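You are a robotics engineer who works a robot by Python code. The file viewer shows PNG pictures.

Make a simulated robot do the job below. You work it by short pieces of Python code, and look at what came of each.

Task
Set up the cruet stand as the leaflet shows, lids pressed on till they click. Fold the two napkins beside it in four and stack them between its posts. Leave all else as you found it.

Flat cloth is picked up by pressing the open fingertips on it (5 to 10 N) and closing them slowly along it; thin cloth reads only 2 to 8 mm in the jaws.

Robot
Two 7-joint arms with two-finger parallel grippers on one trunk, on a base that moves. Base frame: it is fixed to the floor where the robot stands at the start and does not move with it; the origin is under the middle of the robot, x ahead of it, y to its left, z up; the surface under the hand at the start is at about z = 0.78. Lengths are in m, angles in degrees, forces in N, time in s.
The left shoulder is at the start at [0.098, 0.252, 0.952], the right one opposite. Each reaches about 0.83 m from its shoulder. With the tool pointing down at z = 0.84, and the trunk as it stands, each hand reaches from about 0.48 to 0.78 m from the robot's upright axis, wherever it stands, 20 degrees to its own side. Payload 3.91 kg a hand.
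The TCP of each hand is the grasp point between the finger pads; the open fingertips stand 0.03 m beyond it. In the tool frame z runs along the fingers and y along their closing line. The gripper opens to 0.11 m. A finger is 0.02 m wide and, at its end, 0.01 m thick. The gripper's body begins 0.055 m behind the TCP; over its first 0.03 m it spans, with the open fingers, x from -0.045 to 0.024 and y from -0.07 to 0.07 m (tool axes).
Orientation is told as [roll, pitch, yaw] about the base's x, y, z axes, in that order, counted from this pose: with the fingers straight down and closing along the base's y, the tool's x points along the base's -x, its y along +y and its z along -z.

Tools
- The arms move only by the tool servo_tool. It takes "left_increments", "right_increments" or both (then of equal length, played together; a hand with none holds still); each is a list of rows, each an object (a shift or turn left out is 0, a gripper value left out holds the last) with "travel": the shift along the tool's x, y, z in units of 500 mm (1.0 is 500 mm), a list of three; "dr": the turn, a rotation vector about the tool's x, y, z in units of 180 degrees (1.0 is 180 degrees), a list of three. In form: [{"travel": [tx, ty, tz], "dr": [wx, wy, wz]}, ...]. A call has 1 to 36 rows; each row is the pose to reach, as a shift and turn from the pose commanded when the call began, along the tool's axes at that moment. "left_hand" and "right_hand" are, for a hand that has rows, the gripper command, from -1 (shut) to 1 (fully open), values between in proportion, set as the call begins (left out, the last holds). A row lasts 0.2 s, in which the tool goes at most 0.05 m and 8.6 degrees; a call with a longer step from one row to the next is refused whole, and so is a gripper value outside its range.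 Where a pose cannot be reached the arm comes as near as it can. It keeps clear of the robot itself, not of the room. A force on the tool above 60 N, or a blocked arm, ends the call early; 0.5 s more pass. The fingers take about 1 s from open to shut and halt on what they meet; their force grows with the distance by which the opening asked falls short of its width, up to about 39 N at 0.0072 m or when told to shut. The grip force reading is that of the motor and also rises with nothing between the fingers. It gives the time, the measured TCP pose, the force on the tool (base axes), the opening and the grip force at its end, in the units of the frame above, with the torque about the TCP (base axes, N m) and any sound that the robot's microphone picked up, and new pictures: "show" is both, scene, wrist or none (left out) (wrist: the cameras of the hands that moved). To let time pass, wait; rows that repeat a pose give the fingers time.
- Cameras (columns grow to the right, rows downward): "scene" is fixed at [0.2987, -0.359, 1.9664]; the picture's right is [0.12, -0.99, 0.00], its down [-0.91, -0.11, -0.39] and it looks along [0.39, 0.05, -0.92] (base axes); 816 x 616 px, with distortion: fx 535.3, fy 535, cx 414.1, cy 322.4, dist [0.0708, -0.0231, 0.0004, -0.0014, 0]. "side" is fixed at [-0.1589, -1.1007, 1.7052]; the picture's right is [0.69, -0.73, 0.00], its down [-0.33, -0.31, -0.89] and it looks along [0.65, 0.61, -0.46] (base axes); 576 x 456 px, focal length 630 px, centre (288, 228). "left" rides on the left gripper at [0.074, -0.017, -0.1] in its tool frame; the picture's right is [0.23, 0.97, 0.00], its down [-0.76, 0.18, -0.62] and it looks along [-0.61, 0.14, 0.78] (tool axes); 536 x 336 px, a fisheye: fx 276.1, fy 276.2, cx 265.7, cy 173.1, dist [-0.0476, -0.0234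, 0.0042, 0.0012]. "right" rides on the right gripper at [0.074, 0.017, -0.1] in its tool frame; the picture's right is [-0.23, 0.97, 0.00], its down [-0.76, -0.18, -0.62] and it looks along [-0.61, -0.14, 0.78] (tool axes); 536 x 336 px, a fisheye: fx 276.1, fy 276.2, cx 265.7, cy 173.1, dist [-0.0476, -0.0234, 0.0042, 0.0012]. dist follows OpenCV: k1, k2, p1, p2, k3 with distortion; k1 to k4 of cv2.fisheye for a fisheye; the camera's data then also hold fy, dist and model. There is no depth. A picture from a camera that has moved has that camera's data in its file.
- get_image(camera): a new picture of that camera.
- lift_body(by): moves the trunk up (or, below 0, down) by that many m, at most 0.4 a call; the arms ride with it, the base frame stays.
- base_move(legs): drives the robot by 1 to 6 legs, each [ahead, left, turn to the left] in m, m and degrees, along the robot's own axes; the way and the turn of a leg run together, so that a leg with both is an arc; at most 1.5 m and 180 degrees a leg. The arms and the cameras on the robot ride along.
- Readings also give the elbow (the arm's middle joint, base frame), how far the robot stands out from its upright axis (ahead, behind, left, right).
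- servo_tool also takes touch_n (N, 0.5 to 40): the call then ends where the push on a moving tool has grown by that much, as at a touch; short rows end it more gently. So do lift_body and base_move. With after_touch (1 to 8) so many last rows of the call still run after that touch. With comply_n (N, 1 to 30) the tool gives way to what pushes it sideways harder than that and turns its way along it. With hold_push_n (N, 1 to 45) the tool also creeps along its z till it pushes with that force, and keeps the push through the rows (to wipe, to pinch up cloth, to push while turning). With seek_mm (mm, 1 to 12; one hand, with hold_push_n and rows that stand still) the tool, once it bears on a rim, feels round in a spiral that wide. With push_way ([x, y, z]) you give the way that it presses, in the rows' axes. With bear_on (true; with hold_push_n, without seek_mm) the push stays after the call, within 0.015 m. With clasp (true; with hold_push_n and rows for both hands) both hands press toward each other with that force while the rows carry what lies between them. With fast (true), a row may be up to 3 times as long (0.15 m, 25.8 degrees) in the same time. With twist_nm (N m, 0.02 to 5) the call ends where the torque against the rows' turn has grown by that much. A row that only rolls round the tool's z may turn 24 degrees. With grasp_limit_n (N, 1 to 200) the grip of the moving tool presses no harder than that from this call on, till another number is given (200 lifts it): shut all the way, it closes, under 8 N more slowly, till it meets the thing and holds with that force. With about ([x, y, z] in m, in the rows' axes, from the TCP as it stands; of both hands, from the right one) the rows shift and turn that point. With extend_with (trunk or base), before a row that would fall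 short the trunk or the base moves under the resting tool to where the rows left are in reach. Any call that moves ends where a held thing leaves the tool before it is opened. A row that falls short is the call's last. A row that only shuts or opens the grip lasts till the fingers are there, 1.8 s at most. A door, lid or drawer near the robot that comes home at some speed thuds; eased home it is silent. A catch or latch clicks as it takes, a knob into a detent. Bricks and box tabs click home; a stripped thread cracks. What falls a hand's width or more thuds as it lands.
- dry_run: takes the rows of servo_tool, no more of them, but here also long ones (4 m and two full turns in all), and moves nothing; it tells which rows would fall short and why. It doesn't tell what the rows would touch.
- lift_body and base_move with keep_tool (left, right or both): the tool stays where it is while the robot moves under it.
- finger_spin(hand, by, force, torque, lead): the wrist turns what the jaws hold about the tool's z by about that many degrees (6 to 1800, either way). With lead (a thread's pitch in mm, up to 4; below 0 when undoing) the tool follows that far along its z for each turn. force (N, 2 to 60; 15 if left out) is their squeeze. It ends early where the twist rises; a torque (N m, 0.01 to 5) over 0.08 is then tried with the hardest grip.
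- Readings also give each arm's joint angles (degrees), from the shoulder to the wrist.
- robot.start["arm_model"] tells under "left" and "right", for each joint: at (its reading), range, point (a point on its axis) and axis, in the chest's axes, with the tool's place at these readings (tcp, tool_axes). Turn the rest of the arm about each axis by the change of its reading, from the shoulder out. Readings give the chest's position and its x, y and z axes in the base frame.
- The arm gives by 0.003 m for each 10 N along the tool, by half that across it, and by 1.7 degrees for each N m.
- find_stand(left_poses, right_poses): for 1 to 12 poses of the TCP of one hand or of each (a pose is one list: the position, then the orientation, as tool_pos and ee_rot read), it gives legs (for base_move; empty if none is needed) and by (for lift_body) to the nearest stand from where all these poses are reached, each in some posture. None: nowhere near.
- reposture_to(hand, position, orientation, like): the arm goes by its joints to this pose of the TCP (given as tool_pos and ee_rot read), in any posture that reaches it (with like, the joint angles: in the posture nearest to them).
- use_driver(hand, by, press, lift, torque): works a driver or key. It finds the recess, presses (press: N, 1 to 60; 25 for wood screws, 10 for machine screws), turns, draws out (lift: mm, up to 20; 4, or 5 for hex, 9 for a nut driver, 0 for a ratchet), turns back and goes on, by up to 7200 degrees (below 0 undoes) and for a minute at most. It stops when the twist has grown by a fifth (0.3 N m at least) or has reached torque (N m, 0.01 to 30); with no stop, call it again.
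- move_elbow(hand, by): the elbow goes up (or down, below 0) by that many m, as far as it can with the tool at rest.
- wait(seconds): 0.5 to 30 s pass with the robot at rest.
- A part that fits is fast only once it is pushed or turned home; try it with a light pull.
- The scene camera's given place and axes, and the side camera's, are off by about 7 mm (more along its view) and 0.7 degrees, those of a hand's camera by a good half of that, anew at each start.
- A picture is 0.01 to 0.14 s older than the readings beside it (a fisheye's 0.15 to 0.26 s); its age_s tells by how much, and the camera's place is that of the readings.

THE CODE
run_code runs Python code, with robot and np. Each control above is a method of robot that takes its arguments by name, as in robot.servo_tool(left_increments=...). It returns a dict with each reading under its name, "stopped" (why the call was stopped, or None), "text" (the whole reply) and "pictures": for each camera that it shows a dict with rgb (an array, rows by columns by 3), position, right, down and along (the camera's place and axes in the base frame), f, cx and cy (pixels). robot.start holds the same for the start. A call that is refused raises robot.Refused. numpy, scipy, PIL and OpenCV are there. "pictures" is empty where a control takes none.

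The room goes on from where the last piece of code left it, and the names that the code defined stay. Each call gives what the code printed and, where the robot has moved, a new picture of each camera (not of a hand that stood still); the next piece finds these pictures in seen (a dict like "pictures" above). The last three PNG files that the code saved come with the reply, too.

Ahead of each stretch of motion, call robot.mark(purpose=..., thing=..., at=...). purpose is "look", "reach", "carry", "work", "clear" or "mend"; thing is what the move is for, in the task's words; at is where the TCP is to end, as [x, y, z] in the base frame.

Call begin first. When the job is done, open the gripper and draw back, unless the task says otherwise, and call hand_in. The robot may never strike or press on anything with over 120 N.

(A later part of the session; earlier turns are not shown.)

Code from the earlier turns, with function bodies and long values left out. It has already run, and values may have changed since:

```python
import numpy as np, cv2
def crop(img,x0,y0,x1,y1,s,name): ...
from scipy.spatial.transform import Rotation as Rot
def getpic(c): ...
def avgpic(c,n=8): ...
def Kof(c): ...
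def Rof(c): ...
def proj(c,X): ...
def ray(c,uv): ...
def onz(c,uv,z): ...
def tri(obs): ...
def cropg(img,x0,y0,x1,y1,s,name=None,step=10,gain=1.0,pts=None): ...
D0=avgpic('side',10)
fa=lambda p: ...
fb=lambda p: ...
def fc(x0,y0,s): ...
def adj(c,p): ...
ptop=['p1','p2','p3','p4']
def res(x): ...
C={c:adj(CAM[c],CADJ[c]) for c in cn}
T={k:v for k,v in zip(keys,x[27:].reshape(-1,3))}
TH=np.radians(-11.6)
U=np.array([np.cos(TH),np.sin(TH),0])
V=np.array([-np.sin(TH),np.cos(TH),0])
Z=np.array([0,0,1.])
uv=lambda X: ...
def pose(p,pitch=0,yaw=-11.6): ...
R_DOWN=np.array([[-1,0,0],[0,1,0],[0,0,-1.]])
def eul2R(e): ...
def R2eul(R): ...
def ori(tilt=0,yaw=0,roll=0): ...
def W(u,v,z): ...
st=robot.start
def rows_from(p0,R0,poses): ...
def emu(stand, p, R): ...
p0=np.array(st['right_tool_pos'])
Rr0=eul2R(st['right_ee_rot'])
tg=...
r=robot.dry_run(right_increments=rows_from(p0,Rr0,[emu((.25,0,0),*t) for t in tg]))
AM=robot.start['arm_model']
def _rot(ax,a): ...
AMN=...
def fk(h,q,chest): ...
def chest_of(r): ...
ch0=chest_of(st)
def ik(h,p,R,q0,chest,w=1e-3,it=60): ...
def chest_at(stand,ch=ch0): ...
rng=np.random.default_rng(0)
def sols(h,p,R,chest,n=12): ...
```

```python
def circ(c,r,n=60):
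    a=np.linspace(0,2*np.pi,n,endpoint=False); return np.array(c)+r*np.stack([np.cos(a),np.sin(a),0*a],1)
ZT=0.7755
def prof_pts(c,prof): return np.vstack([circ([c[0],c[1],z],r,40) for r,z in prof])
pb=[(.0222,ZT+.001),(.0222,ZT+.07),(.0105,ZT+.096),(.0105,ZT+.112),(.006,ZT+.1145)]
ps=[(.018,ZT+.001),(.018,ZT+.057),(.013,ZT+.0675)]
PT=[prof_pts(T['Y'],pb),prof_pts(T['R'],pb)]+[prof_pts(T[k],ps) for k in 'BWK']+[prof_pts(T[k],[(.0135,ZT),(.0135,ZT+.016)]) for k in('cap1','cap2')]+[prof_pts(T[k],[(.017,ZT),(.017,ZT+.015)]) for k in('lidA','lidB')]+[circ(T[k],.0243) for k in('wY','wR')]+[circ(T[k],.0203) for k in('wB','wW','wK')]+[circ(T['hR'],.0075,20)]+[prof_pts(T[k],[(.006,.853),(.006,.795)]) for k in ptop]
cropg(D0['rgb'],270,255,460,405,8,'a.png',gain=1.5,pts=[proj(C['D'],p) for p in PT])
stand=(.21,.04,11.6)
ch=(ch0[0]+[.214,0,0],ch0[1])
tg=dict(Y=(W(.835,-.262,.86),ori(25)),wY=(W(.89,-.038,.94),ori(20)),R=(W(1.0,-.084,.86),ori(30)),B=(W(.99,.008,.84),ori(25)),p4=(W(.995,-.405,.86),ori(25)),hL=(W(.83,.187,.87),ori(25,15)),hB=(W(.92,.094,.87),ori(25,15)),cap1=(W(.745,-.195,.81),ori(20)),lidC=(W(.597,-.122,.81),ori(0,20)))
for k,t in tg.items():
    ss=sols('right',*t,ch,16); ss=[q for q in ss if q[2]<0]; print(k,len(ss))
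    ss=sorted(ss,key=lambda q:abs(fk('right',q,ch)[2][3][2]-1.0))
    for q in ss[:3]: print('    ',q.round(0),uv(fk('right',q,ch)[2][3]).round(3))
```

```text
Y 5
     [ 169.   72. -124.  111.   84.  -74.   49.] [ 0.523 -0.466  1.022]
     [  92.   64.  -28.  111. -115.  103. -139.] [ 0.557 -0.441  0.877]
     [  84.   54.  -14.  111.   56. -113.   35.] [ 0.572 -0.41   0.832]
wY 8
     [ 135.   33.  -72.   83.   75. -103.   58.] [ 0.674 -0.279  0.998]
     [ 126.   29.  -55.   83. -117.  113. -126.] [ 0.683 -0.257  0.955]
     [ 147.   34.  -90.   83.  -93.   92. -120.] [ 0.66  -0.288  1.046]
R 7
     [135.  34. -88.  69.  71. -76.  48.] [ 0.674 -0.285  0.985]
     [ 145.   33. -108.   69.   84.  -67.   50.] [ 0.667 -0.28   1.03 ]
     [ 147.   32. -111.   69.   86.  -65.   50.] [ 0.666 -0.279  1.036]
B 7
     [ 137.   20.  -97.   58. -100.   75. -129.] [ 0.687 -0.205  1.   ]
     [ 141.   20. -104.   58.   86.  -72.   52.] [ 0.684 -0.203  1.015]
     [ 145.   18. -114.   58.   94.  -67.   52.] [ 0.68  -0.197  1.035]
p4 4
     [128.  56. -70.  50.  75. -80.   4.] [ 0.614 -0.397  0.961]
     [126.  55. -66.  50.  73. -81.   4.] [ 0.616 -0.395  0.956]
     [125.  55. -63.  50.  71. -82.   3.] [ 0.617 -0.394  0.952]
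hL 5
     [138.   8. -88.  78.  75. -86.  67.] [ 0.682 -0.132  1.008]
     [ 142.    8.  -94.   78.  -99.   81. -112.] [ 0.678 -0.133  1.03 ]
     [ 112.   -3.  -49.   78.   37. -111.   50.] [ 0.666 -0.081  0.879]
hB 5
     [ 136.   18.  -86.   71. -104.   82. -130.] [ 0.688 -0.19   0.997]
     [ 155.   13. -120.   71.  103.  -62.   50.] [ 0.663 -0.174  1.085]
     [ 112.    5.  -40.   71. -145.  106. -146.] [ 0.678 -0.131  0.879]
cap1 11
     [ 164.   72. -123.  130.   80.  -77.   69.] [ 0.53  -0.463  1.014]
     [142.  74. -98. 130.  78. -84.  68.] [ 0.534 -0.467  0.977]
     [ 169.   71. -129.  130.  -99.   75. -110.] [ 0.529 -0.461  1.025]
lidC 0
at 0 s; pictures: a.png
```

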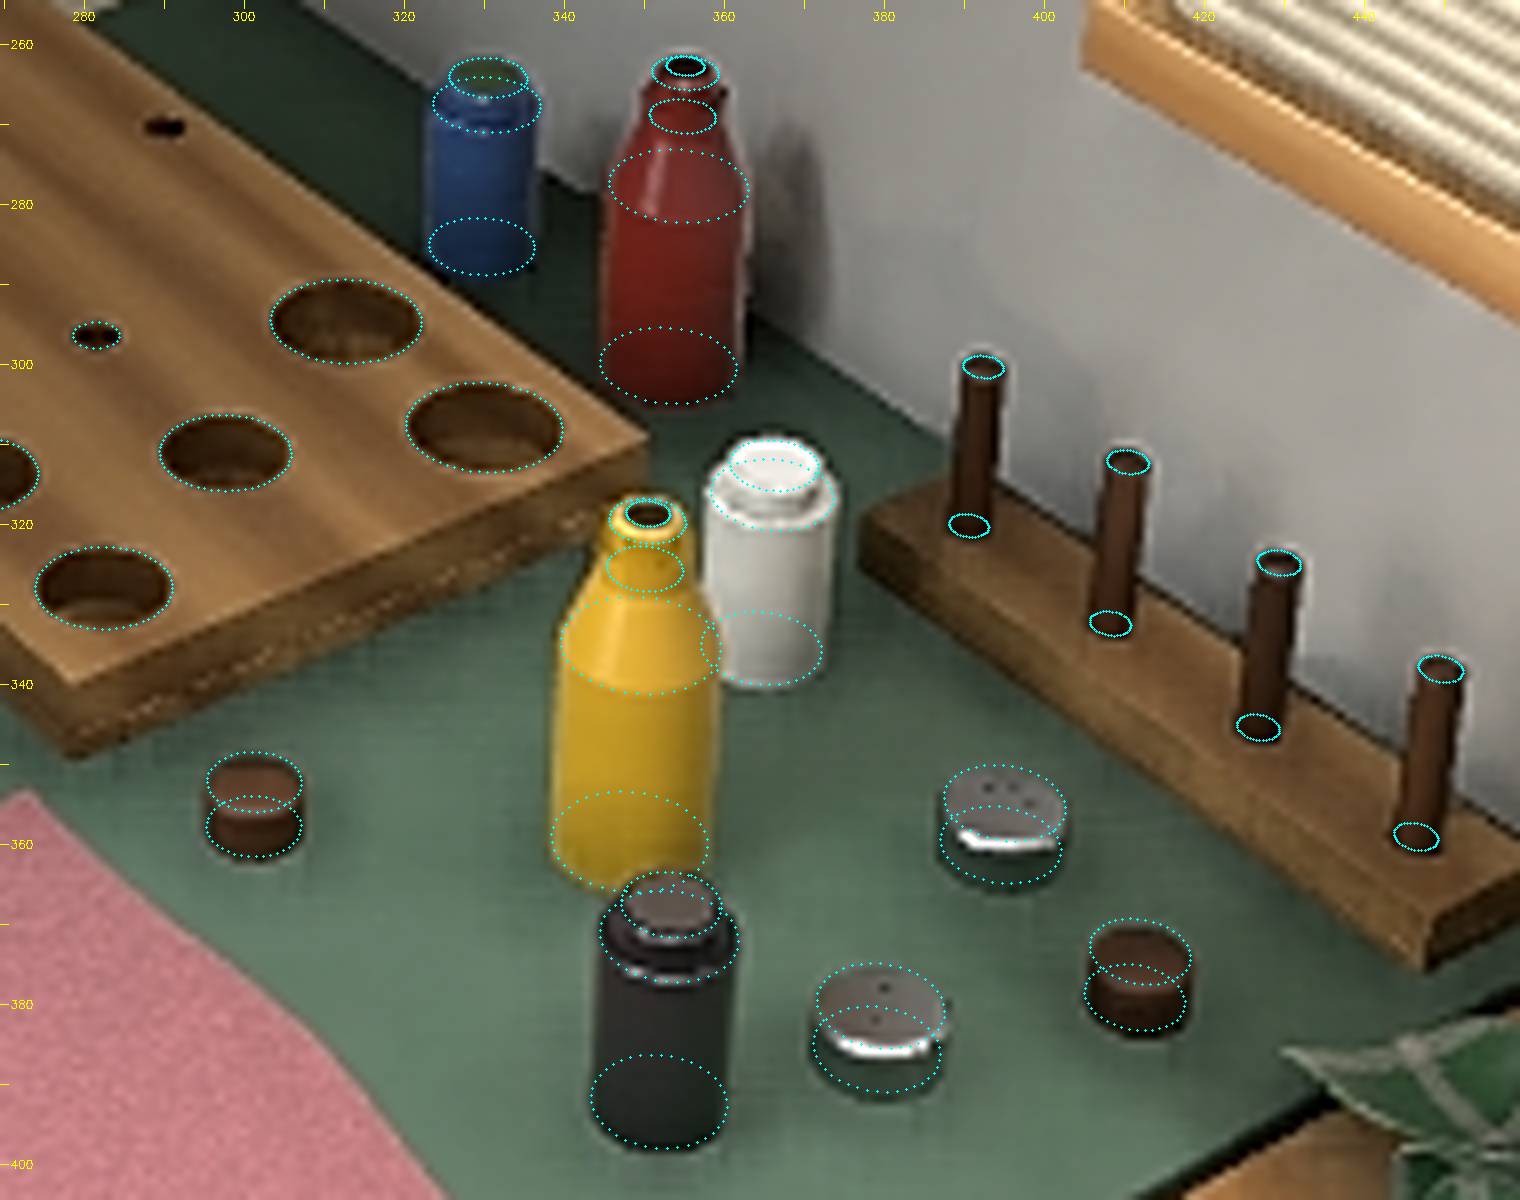

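```python
from scipy.spatial.transform import Slerp
from scipy.ndimage import gaussian_filter1d
LAST=dict(st); LOG=[]
def upd(r):
    global LAST
    LAST={**LAST,**{k:v for k,v in r.items() if k!='pictures'}}; return r
def cur(h): return np.array(LAST[h+'_tool_pos']),eul2R(LAST[h+'_ee_rot'])
def gcmd(w): return float(np.clip(2*w/.11-1,-1,1))
def dense(wps,rad=.02):
    ps=np.array([w[0] for w in wps]); Rs=Rot.from_matrix(np.array([w[1] for w in wps]))
    seg=[max(np.linalg.norm(ps[i+1]-ps[i]),(Rs[i].inv()*Rs[i+1]).magnitude()*.33,1e-5) for i in range(len(ps)-1)]
    s=np.r_[0,np.cumsum(seg)]; n=max(int(s[-1]/.001),20); ss=np.linspace(0,s[-1],n)
    Pp=np.stack([np.interp(ss,s,ps[:,i]) for i in range(3)],1); rv=(Rs[0].inv()*Slerp(s,Rs)(ss)).as_rotvec()
    A=np.hstack([Pp,rv])
    if rad>0 and len(wps)>2:
        sg=rad/2/(s[-1]/n); k=min(int(4*sg)+1,n-1)
        B=np.vstack([2*A[0]-A[k:0:-1],A,2*A[-1]-A[-2:-k-2:-1]]); A=gaussian_filter1d(B,sg,axis=0,mode='nearest',truncate=k/sg)[k:-k]
    return A,Rs[0]
def path(wps,v=.2,rad=.02,n=None,acc=.5):
    A,R0=dense(wps,rad)
    d=np.maximum(np.linalg.norm(np.diff(A[:,:3],axis=0),axis=1),np.linalg.norm(np.diff(A[:,3:],axis=0),axis=1)*.33); s=np.r_[0,np.cumsum(d)]; L=s[-1]
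    vv=min(v,np.sqrt(max(L,1e-6)*acc)); ta=vv/acc; Tt=L/vv+ta
    if n is None: n=max(1,int(np.ceil(Tt/.2)))
    t=np.linspace(0,Tt,n+1)[1:]
    sv=np.where(t<ta,.5*acc*t**2,np.where(t<Tt-ta,.5*acc*ta**2+vv*(t-ta),L-.5*acc*(Tt-t)**2))
    B=np.stack([np.interp(sv,s,A[:,i]) for i in range(6)],1)
    return [(b[:3],(R0*Rot.from_rotvec(b[3:])).as_matrix()) for b in B]
# obstacles in table frame
OB={}
def box(n,lo,hi): OB[n]=('b',np.array(lo,float),np.array(hi,float))
def cyl(n,u,v,r,z0,z1): OB[n]=('c',u,v,r,z0,z1)
box('table',[.41,-1.6,.74],[1.05,.216,ZT]); box('wall',[1.049,-2,0],[1.3,2,2]); box('shelf',[.8375,-.395,1.177],[1.05,.168,1.5]); box('trayshelf',[.775,-1.3,1.146],[1.05,-.455,1.26])
box('board',[.7245,-.144,ZT],[.941,.202,.8061]); box('rack',[.981,-.43,ZT],[1.022,-.2,.795]); box('cloth',[.87,-.65,ZT],[1.04,-.43,.82])
def bottle(k,u,v,z0): cyl(k,u,v,.0225,z0,z0+.08); cyl(k+'n',u,v,.014,z0,z0+.118)
for k in 'YR': bottle(k,*uv(T[k])[:2],ZT)
for k in 'BWK': cyl(k,*uv(T[k])[:2],.0185,ZT,ZT+.068)
for k in('cap1','cap2'): cyl(k,*uv(T[k])[:2],.014,ZT,ZT+.016)
for k in('lidA','lidB','lidC'): cyl(k,*uv(T[k])[:2],.018,ZT,ZT+.016)
for k in ptop: cyl(k,*uv(T[k])[:2],.0065,ZT,.854)
M_uv=np.array([U,V,Z])
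def sdf(o,X):
    if o[0]=='b': q=np.maximum(o[1]-X,X-o[2])
    else: q=np.stack([np.hypot(X[:,0]-o[1],X[:,1]-o[2])-o[3],np.maximum(o[4]-X[:,2],X[:,2]-o[5])],1)
    return np.linalg.norm(np.maximum(q,0),axis=1)+np.minimum(q.max(1),0)
def grid(lo,hi,st=.006):
    g=np.stack(np.meshgrid(*[np.linspace(a,b,max(2,int(abs(b-a)/st)+1)) for a,b in zip(lo,hi)]),-1).reshape(-1,3); return g
def toolpts(h,w):
    f=np.vstack([grid([-.01,w/2,0],[.01,w/2+.011,.03]),grid([-.01,w/2,-.035],[.01,w/2+.018,0]),grid([-.013,w/2,-.055],[.013,w/2+.025,-.035])]); f=np.vstack([f,f*[1,-1,1]])
    b=grid([-.045,-.07,-.115],[.024,.07,-.055],.01); s=1 if h=='right' else -1
    cam=np.array([[.079,.018*s,-.106]]); wr=np.array([[0,0,z] for z in(-.13,-.15,-.19)])
    return dict(fing=(f,0),body=(b,0),cam=(cam,.026),wrist=(wr,np.array([.042,.042,.052])))
def check(h,poses,w,q=None,chest=None,skip=(),held=None,thr=.02):
    q=np.array(LAST[h+'_joint angles'] if q is None else q,float); chest=chest or chest_of(LAST); tp=toolpts(h,w); best={}; emax=0
    if held is not None: tp['held']=(held,0)
    for i,(p,R) in enumerate(poses):
        q,e=ik(h,p,R,q,chest); emax=max(emax,e); pts=fk(h,q,chest)[2]
        parts={k:(P@R.T+p,r) for k,(P,r) in tp.items()}; d=(pts[4]-pts[5])/np.linalg.norm(pts[4]-pts[5])
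        parts['fore']=(pts[5]+np.outer([.1,.13,.16,.22,.27],d),np.array([.07,.072,.065,.05,.05])); parts['elbow']=(pts[3][None],.065)
        for k,(P,r) in parts.items():
            X=P@M_uv.T
            for n,o in OB.items():
                if n in skip: continue
                dd=(sdf(o,X)-r).min()
                if dd<best.get((k,n),(9,))[0]: best[(k,n)]=(dd,i)
    print(' check n=%d ikerr %.4f q'%(len(poses),emax),q.round(0),'|',', '.join('%s-%s %.3f@%d'%(*k,*v) for k,v in sorted(best.items(),key=lambda kv:kv[1][0]) if v[0]<thr))
    return q
def rep(r,h):
    p,R=cur(h); e=R2eul(R)
    print(h,'t',r.get('time_s'),'stop',r['stopped'],'uvz',uv(p),'rpy',(e-[0,0,np.degrees(TH)]).round(1),'F',(M_uv@np.array(r[h+'_contact_force'])).round(1),'Tq',(M_uv@np.array(r[h+'_torque'])).round(2),'w',r[h+'_width'],'g',r[h+'_finger_force'],'q',r[h+'_joint angles'],'el',uv(np.array(r[h+'_elbow'])).round(3))
    ex={k:v for k,v in r.items() if k not in st and k!='pictures'}
    if ex: print('   ',ex)
def run(h,poses,grip=None,quiet=False,**kw):
    p0,R0=cur(h); a={h+'_increments':rows_from(p0,R0,poses)}
    if grip is not None: a[h+'_hand']=grip
    r=upd(robot.servo_tool(**a,**kw)); LOG.append({k:v for k,v in r.items() if k!='pictures'})
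    if not quiet: rep(r,h)
    return r
def go(h,wps,v=.2,rad=.02,grip=None,**kw): return run(h,path([cur(h)]+list(wps),v,rad),grip,**kw)
def dry(h,poses):
    p0,R0=cur(h); print(robot.dry_run(**{h+'_increments':rows_from(p0,R0,poses)})['text'])
def mark(purpose,thing,p): robot.mark(purpose=purpose,thing=thing,at=[float(a) for a in p])
# left hand aside (robot frame now; ends at table u .56, v .33 after the drive)
pL=W(.57,.33,1.0)-[.21,0,0]; RL=ori(10,-15)
pl=path([cur('left'),(pL,RL)]); check('left',pl,.11); dry('left',pl)
```

```text
check n=9 ikerr 0.0000 q [ 149.   50.  -67.  120.  -65.  108. -129.] | 
left hand would fall short: row 5, 6, 7, 8, 9 (row 5: the arm would meet the robot's body; short by 0.038 m and 4.0 degrees; another posture of the arm reaches the last pose; with extend_with the robot looks for a place from which the rows are in reach)
at 0 s; pictures: scene, side
```

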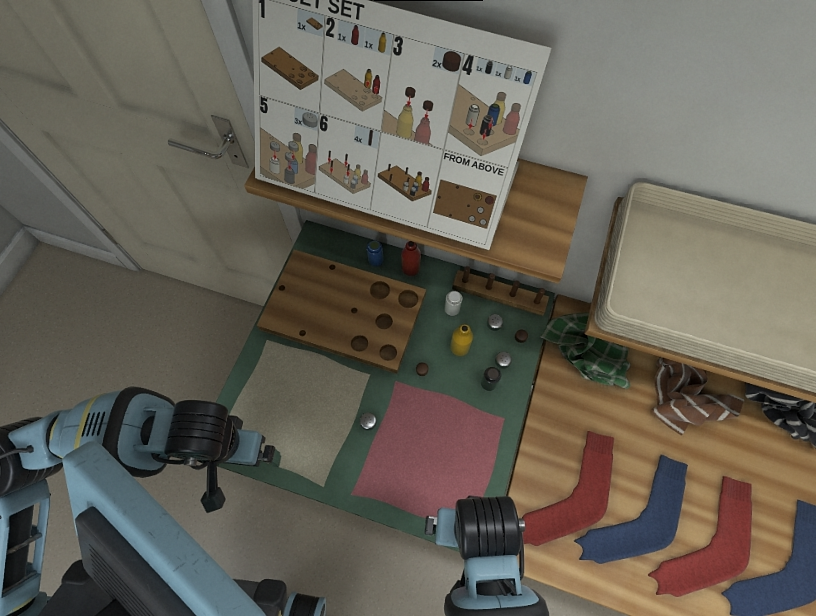

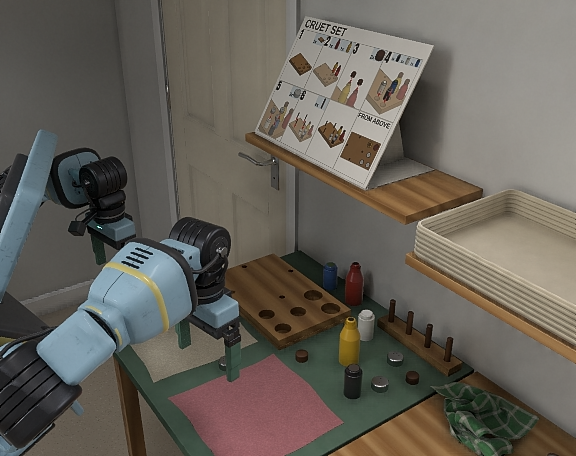

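```python
for (u,v,z,t,y) in ((.63,.36,.96,10,-10),(.66,.38,.97,10,-10),(.6,.38,.93,10,0),(.6,.42,.95,10,0)):
    pL=W(u,v,z)-[.21,0,0]; RL=ori(t,y)
    pl=path([cur('left'),(np.array([.48,.08,.98]),ori(5,5)),(pL,RL)],rad=.1); check('left',pl,.11); dry('left',pl)
# head corners
for a,b in (((96,441),(57,135)),((62,459),(40,129))):
    print(tri([(C['S'],a),(C['D'],b)]))
print(robot.find_stand(right_poses=[pose(W(1.0,-.405,.86),-25),pose(W(.99,.008,.84),-25),pose(W(.83,.187,.87),-25,0),pose(W(.745,-.195,.81),-20),pose(W(.765,-.35,.83),-20),pose(W(.89,-.04,.94),-20)])['text'])
```

```text
check n=10 ikerr 0.0000 q [ 146.   51.  -76.  114.  -75.  103. -136.] | 
every row is in reach
 check n=10 ikerr 0.0000 q [ 146.   49.  -77.  106.  -77.  104. -142.] | 
every row is in reach
 check n=11 ikerr 0.0000 q [ 145.   58.  -78.  122.  -76.  101. -125.] | 
every row is in reach
 check n=12 ikerr 0.0000 q [ 147.   62.  -77.  118.  -75.  104. -133.] | 
every row is in reach
(array([0.3895, 0.0282, 1.2991]), [array([-0.2,  0.1]), array([0.1, 0. ])])
(array([0.3656, 0.0494, 1.3124]), [array([ 1.4, -1.2]), array([-1. , -0.1])])
legs: [[0.225, -0.15, 0.0], [0.0, 0.0, 30.0]]
by: 0.2
at 0 s; pictures: scene, side
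```

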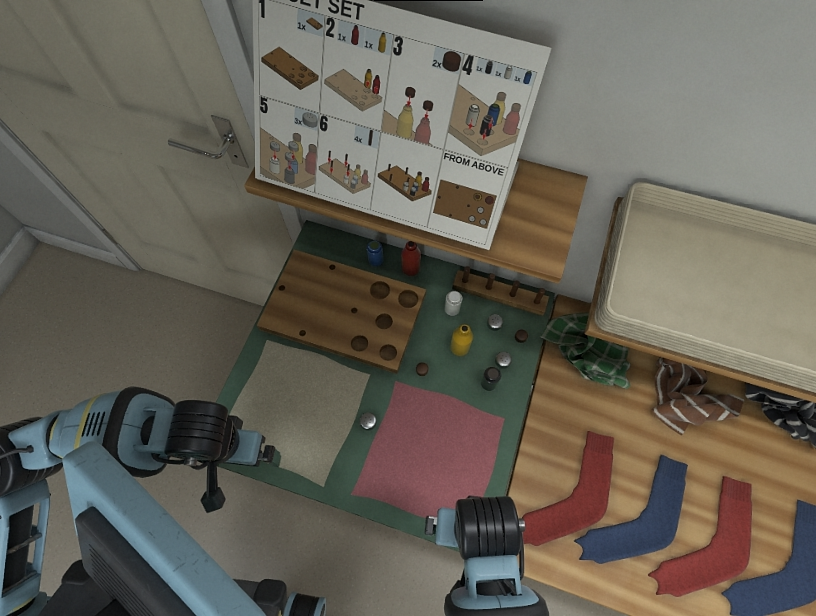

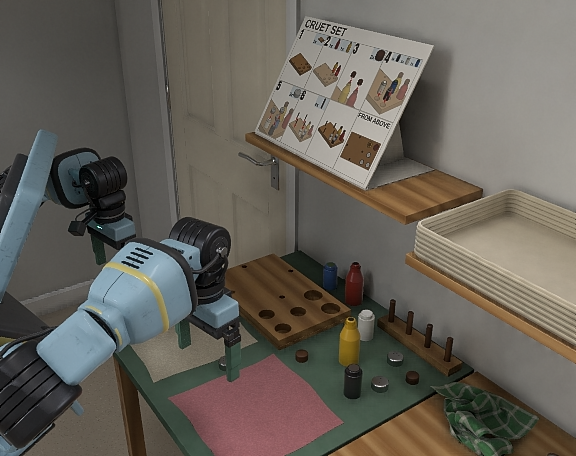

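```python
tl=[('p4',W(.995,-.405,.86),25,0),('B',W(.99,.008,.84),25,0),('hL',W(.83,.187,.87),25,15),('hB',W(.92,.094,.87),25,15),('cap1',W(.745,-.195,.81),20,0),('K',W(.765,-.35,.83),20,0),('capY',W(.89,-.04,.94),20,0),('R',W(1.0,-.084,.9),30,0),('wW',W(.75,-.04,.9),20,0),('hF',W(.735,.094,.88),25,10),('Y',W(.83,-.262,.92),25,0)]
for dx in(.21,):
    for n,p,t,y in tl:
        print(dx,n,robot.find_stand(right_poses=[pose(p-[dx,0,0],-t,y-11.6)])['text'].replace('\n',' '))
```

```text
0.21 p4 legs: [[0.075, -0.075, 0.0]] by: 0.0
0.21 B legs: [[0.075, 0.075, 0.0]] by: 0.0
0.21 hL legs: [[0.0, 0.075, 0.0]] by: 0.0
0.21 hB legs: [[0.075, 0.0, 0.0]] by: 0.0
0.21 cap1 legs: [] by: 0.0
0.21 K legs: [] by: 0.0
0.21 capY legs: [] by: 0.0
0.21 R legs: [[0.075, 0.0, 0.0]] by: 0.0
0.21 wW legs: [] by: 0.0
0.21 hF legs: [] by: 0.1
0.21 Y legs: [] by: 0.0
at 0 s; pictures: scene, side
```

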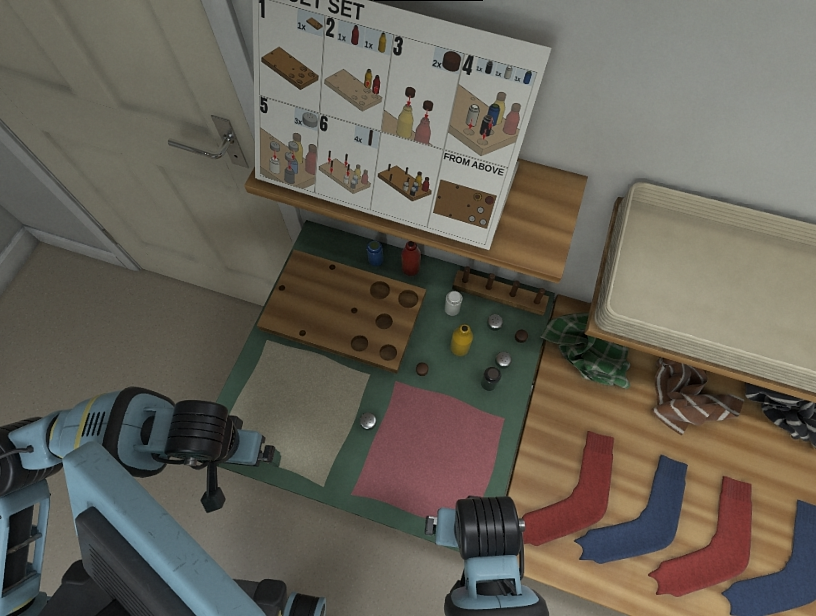

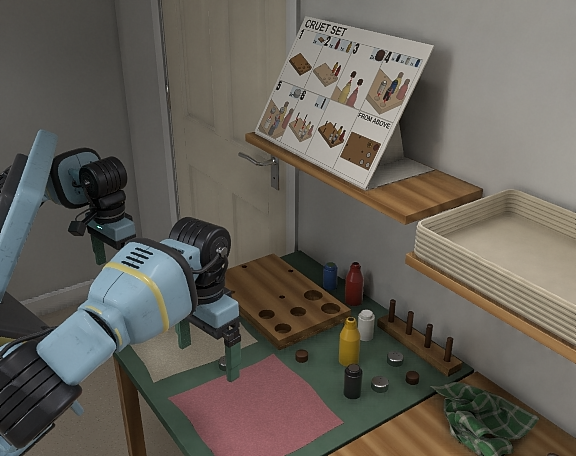

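```python
DX=.23
pL=W(.645,.37,.96)-[DX,0,0]; RL=ori(10,-5)
pl=path([cur('left'),(np.array([.475,.08,.98]),ori(5,5)),(pL,RL)],rad=.1); dry('left',pl)
pR=W(.81,-.10,.96)-[DX,0,0]; RR=ori(30,0)
q0=np.array(LAST['right_joint angles'])
for g in ([135,50,-75,105,75,-85,50],[150,50,-95,105,80,-75,50]):
    q,e=ik('right',pR,RR,g,ch0); print(q.round(0),e,fk('right',q,ch0)[2][3])
    for s in np.linspace(0,1,7):
        p,R,pts,_=fk('right',q0+(q-q0)*s,ch0); print('   ',p.round(3),R2eul(R).round(0),pts[3].round(2))
```

```text
every row is in reach
[ 142.   52.  -74.  116.   79. -102.   71.] 2.64082101557349e-07 [ 0.3178 -0.4969  1.0123]
    [ 0.346 -0.45   1.065] [ 0.  0. -0.] [ 0.05 -0.48  1.19]
    [ 0.337 -0.503  1.013] [  7.  -3. -12.] [ 0.03 -0.54  1.11]
    [ 0.361 -0.513  0.953] [ 12.  -3. -18.] [ 0.05 -0.57  1.03]
    [ 0.409 -0.483  0.911] [ 14.  -4. -20.] [ 0.11 -0.59  0.98]
    [ 0.466 -0.422  0.9  ] [ 12.  -8. -19.] [ 0.18 -0.58  0.95]
    [ 0.515 -0.344  0.919] [  7. -17. -16.] [ 0.26 -0.55  0.96]
    [ 0.543 -0.261  0.96 ] [ -0. -30. -12.] [ 0.32 -0.5   1.01]
[158.  53. -94. 116.  85. -91.  73.] 4.6732103371919754e-07 [ 0.2944 -0.5003  1.0602]
    [ 0.346 -0.45   1.065] [ 0.  0. -0.] [ 0.05 -0.48  1.19]
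    [ 0.336 -0.507  1.01 ] [  9.  -4. -14.] [ 0.02 -0.54  1.11]
    [ 0.363 -0.512  0.946] [ 16.  -3. -20.] [ 0.04 -0.57  1.03]
    [ 0.417 -0.472  0.905] [ 19.  -4. -21.] [ 0.1  -0.59  0.97]
    [ 0.475 -0.403  0.899] [ 17.  -8. -19.] [ 0.18 -0.58  0.96]
    [ 0.518 -0.326  0.921] [ 10. -16. -16.] [ 0.25 -0.55  0.99]
    [ 0.543 -0.261  0.96 ] [ -0. -30. -12.] [ 0.29 -0.5   1.06]
at 0 s; pictures: scene, side
```

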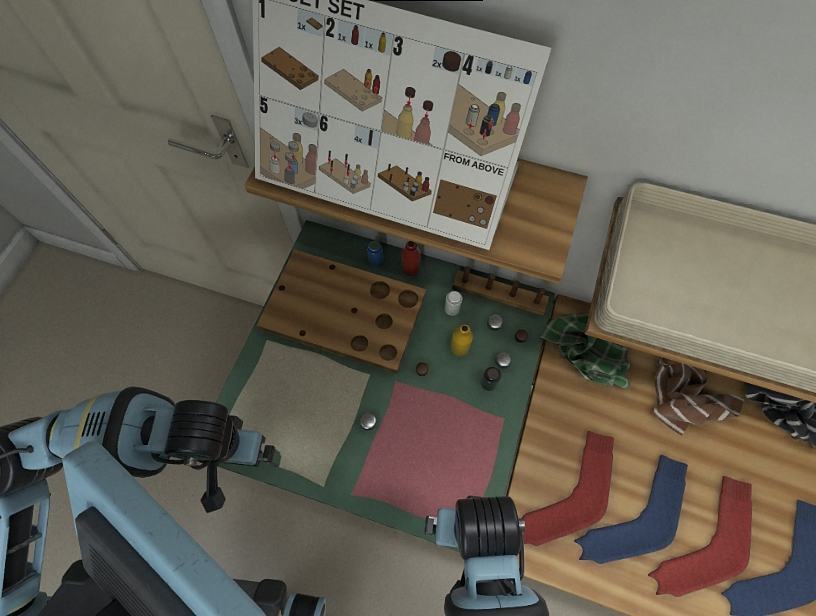

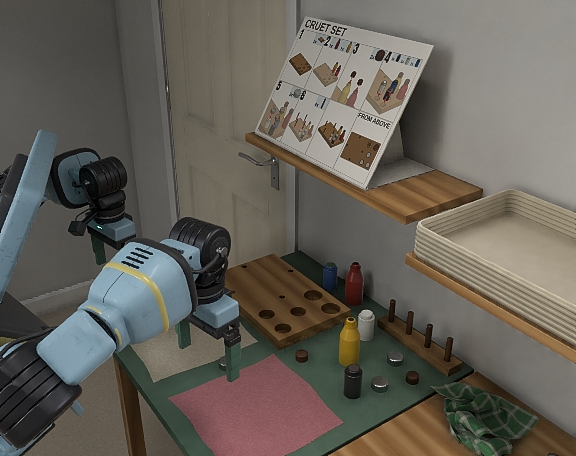

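```python
mark('clear','left hand out of the way of the cruet stand',pL)
r=run('left',pl)
mark('reach','red bottle',pR)
r=upd(robot.reposture_to(hand='right',position=[float(a) for a in pR],orientation=[float(a) for a in R2eul(RR)],like=[150,52,-84,116,82,-96,72])); rep(r,'right'); print(r['text'])
```

```text
left t 2.5 stop None uvz [0.4197 0.3239 0.9604] rpy [  0.1 -10.   -4.8] F [ 0.2 -0.3 -0.3] Tq [0.03 0.01 0.01] w 0.1099 g 0.1 q [146.8, 51.9, -76.5, 114.4, -74.9, 103.7, -130.7] el [0.207 0.549 1.031]
    {"left joints allow a turn about the tool's z of": [40.0, -300.0]}
right t 6.7 stop None uvz [ 0.5843 -0.1463  0.96  ] rpy [ -0.2 -30.1   0.2] F [-0.7 -0.2 -0.1] Tq [ 0.04 -0.09  0.02] w 0.1099 g 0.1 q [146.7, 52.8, -80.8, 115.9, 81.3, -98.4, 72.0] el [ 0.404 -0.426  1.029]
time_s: 6.7
left_tool_pos: [0.4764, 0.2326, 0.9601]
left_ee_rot: [0.1, -10.0, -16.4]
left_contact_force: [0.2, -0.1, 0.0]
left_torque: [0.01, 0.04, 0.01]
left_width: 0.1099
left_finger_force: 0.1
left_joint angles: [147.0, 51.9, -77.1, 114.5, -74.9, 103.2, -130.8]
left_elbow: [0.3117, 0.496, 1.0329]
right_tool_pos: [0.5429, -0.2608, 0.96]
right_ee_rot: [-0.2, -30.1, -11.4]
right_contact_force: [-0.7, -0.1, -0.1]
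right_torque: [0.02, -0.1, 0.02]
right_width: 0.1099
right_finger_force: 0.1
right_joint angles: [146.7, 52.8, -80.8, 115.9, 81.3, -98.4, 72.0]
right_elbow: [0.31, -0.499, 1.0289]
trunk travel left (down, up): [-0.211, 0.303]
robot x, y, heading: [-0.0006, -0.0019, 0.2]
stands out: [0.58, 0.32, 0.57, 0.57]
chest position: [0.0824, -0.0002, 0.9656]
chest axes: [[0.7851, 0.0, -0.6193], [0.0, 1.0, 0.0001], [0.6193, -0.0001, 0.7851]]
at 7 s; pictures: scene, right, left, side
```

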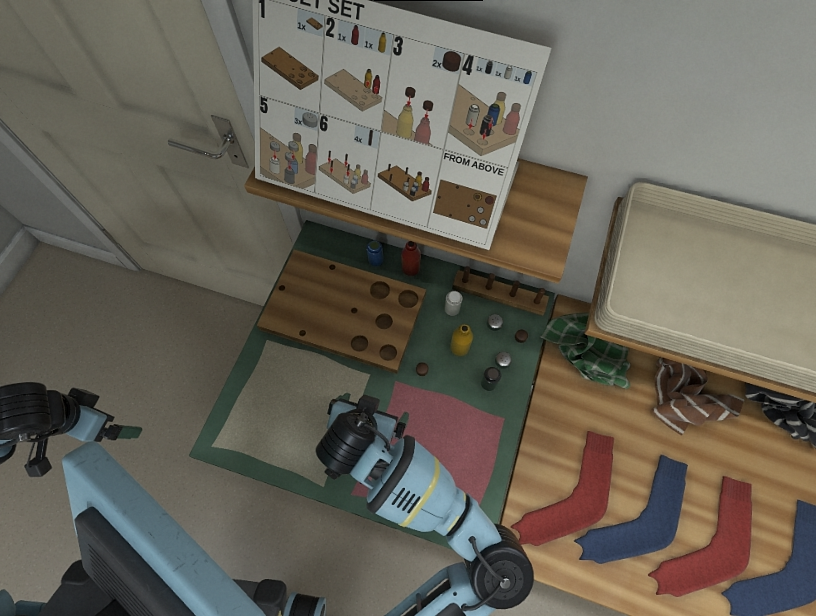

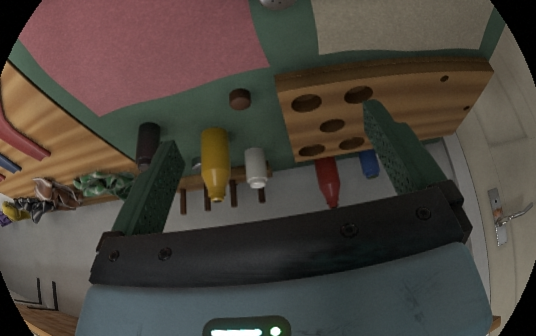

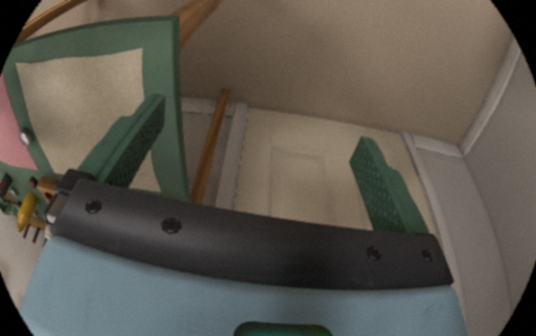

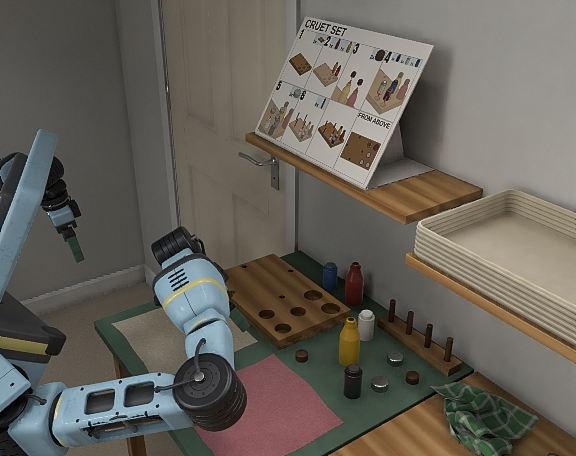

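```python
def snap(h,n=5):
    p=avgpic(h,n); p['tp'],p['tR']=cur(h); p['hand']=h; return p
R1=snap('right'); L1=snap('left'); S1=avgpic('scene'); D1=avgpic('side')
seq=[('R',W(1.0,-.084,.86),30,0),('wR',W(.89,-.11,.9),30,0),('Y',W(.83,-.262,.86),25,0),('wY',W(.9,-.038,.9),25,0),('cap1',W(.745,-.195,.805),20,0),('capY',W(.895,-.04,.94),20,0),('cap2',W(.9,-.392,.805),20,0),('capR',W(.895,-.11,.94),20,0),('B',W(.99,.008,.84),25,0),('wB',W(.82,-.075,.88),25,0),('W',W(.92,-.216,.84),20,0),('wW',W(.75,-.04,.85),20,0),('K',W(.765,-.35,.83),20,0),('wK',W(.75,-.11,.85),20,0),('p4',W(.995,-.405,.86),25,0),('p4',W(.995,-.405,.9),25,0),('hL',W(.83,.187,.87),25,15),('p1',W(.995,-.225,.86),25,0),('hB',W(.92,.094,.87),25,15),('hF',W(.735,.094,.86),25,10)]
for dx in(.23,):
    dry('right',[(p-[dx,0,0],ori(t,y)) for n,p,t,y in seq[:10]])
    dry('right',[(p-[dx,0,0],ori(t,y)) for n,p,t,y in seq[10:]])
cropg(R1['rgb'],120,50,500,230,4,'a.png',gain=1.7)
```

```text
every row is in reach
every row is in reach
at 7 s; pictures: scene, side, a.png
```

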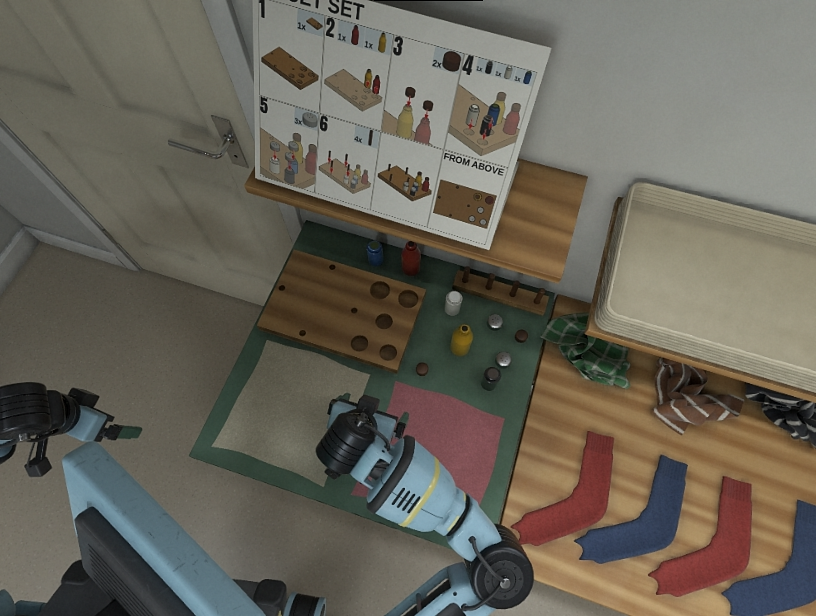

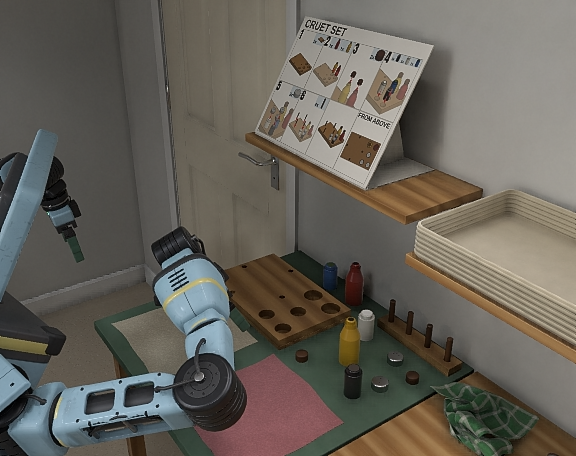

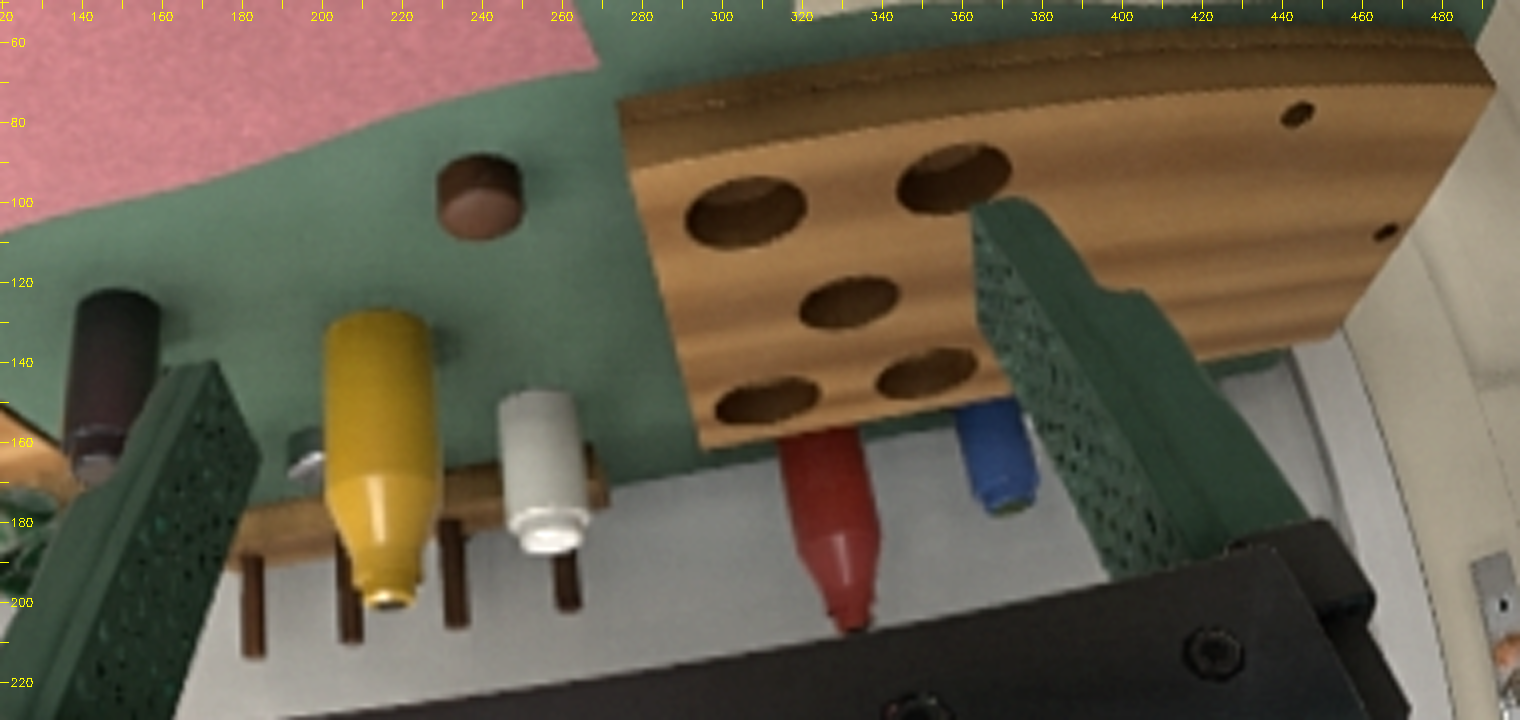

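```python
mark('reach','red bottle',pR+[DX,0,0])
r=upd(robot.base_move(legs=[[DX,0,0]])); print(r['text']); rep(r,'right')
R2=snap('right'); L2=snap('left')
cropg(R2['rgb'],150,0,536,230,4,'a.png',gain=1.8)
```

```text
time_s: 12.8
left_tool_pos: [0.6654, 0.2302, 0.96]
left_ee_rot: [0.1, -10.0, -16.7]
left_contact_force: [0.1, 0.0, -0.1]
left_torque: [-0.01, 0.01, 0.01]
left_width: 0.1099
left_finger_force: 0.1
left_joint angles: [147.0, 52.0, -77.1, 114.5, -74.9, 103.2, -130.8]
left_elbow: [0.5021, 0.4938, 1.0331]
right_tool_pos: [0.7299, -0.2636, 0.9598]
right_ee_rot: [-0.2, -30.1, -11.7]
right_contact_force: [-0.7, 0.0, -0.1]
right_torque: [0.0, -0.1, 0.01]
right_width: 0.1099
right_finger_force: 0.0
right_joint angles: [146.6, 52.8, -80.7, 115.8, 81.3, -98.4, 72.0]
right_elbow: [0.4961, -0.5011, 1.0289]
trunk travel left (down, up): [-0.212, 0.302]
robot x, y, heading: [0.1887, -0.0011, -0.2]
stands out: [0.58, 0.32, 0.57, 0.57]
chest position: [0.2701, -0.0009, 0.9658]
chest axes: [[0.7851, -0.0036, -0.6194], [0.0046, 1.0, 0.0], [0.6194, -0.0028, 0.7851]]
stops so far: 1
stopped in leg 1: the robot was blocked (the scanner: something stands in the base's way); the commanded pose is now the measured one
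right t 12.8 stop stopped in leg 1: the robot was blocked (the scanner: something stands in the base's way); the commanded pose is now the measured one uvz [ 0.768  -0.1114  0.9598] rpy [ -0.2 -30.1  -0.1] F [-0.7 -0.1 -0.1] Tq [ 0.02 -0.1   0.01] w 0.1099 g 0.0 q [146.6, 52.8, -80.7, 115.8, 81.3, -98.4, 72.0] el [ 0.587 -0.391  1.029]
    {'stops so far': 1, 'stopped in leg 1': "the robot was blocked (the scanner: something stands in the base's way); the commanded pose is now the measured one"}
at 13 s; pictures: scene, right, left, side, a.png
```

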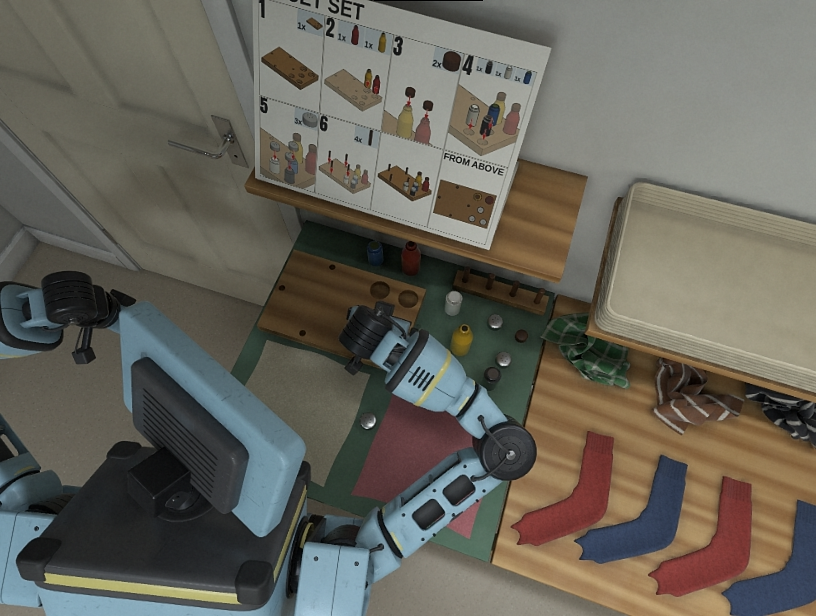

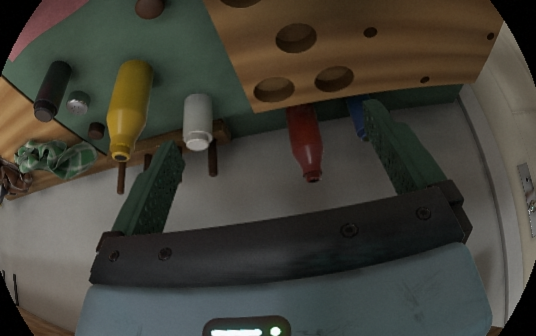

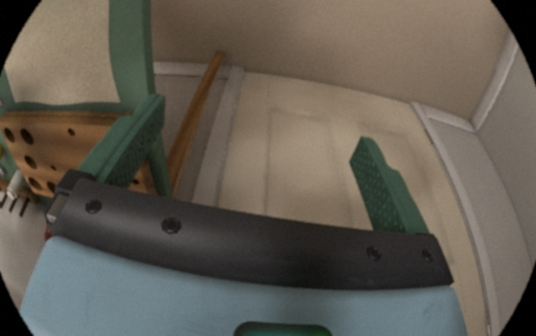

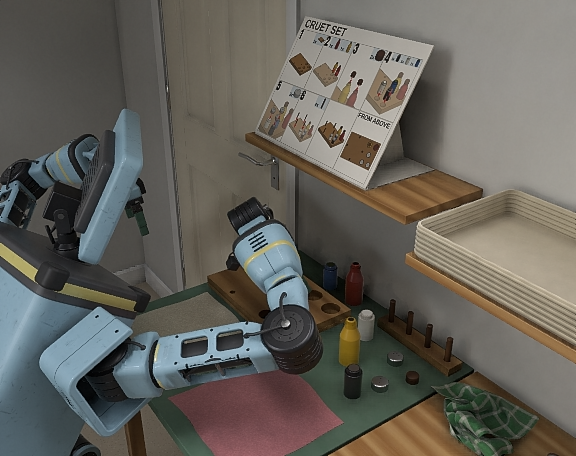

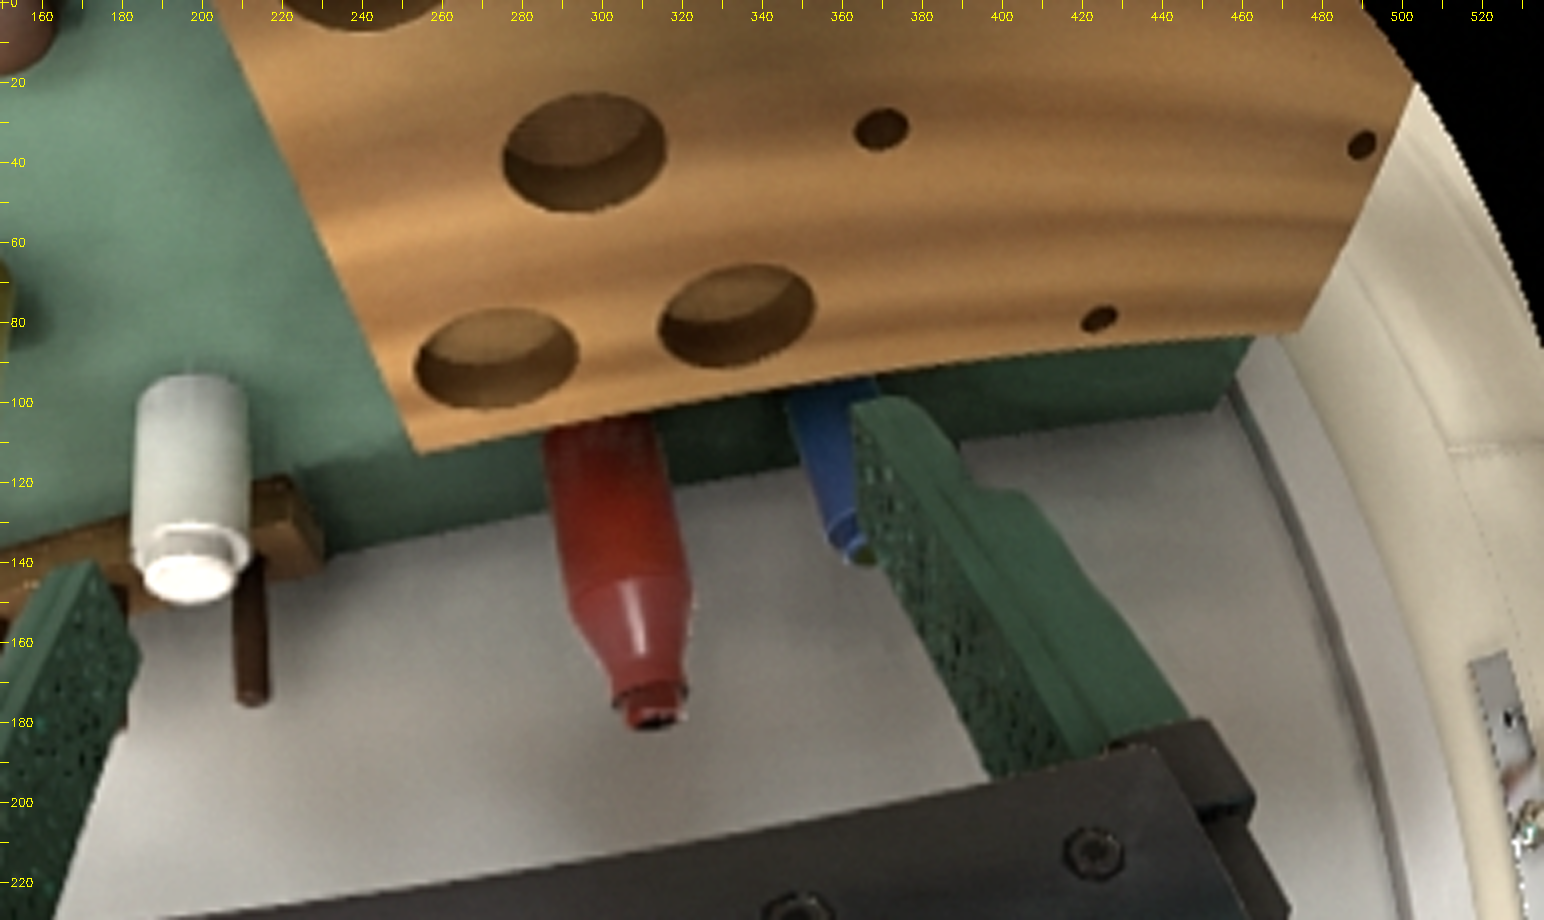

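```python
dry('right',[(p,ori(t,y)) for n,p,t,y in seq[:10]])
dry('right',[(p,ori(t,y)) for n,p,t,y in seq[10:]])
q=LAST['right_joint angles']
for n,p,t,y in seq:
    q,e=ik('right',p,ori(t,y),q,chest_of(LAST)); print(n,q.round(0),round(e,4))
```

```text
every row is in reach
every row is in reach
R [134.  29. -86.  58.  71. -75.  42.] 0.0
wR [138.  46. -85.  93.  72. -86.  58.] 0.0001
Y [135.  71. -85. 106.  77. -83.  46.] 0.0
wY [138.  33. -85.  81.  75. -89.  59.] 0.0
cap1 [130.  71. -87. 125.  75. -86.  66.] 0.0
capY [142.  30. -83.  74.  81. -95.  54.] 0.0
cap2 [128.  69. -84.  75.  82. -76.  18.] 0.0
capR [141.  39. -81.  79.  81. -96.  49.] 0.0
B [132.  14. -85.  44.  72. -78.  43.] 0.0
wB [136.  45. -83. 105.  75. -92.  70.] 0.0
W [132.  52. -84.  80.  78. -83.  39.] 0.0001
wW [134.  43. -84. 115.  78. -95.  82.] 0.0
K [131.  87. -83. 112.  82. -83.  36.] 0.0
wK [133.  55. -82. 120.  79. -94.  75.] 0.0
p4 [133.  48. -80.  35.  82. -76.  -2.] 0.0
p4 [138.  45. -80.  30.  81. -79.  -5.] 0.0001
hL [136.   5. -85.  70.  73. -86.  61.] 0.0
p1 [133.  42. -84.  57.  77. -78.  27.] 0.0
hB [135.  13. -85.  60.  75. -81.  44.] 0.0
hF [136.  23. -85. 107.  74. -93.  84.] 0.0
at 13 s; pictures: scene, side
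```

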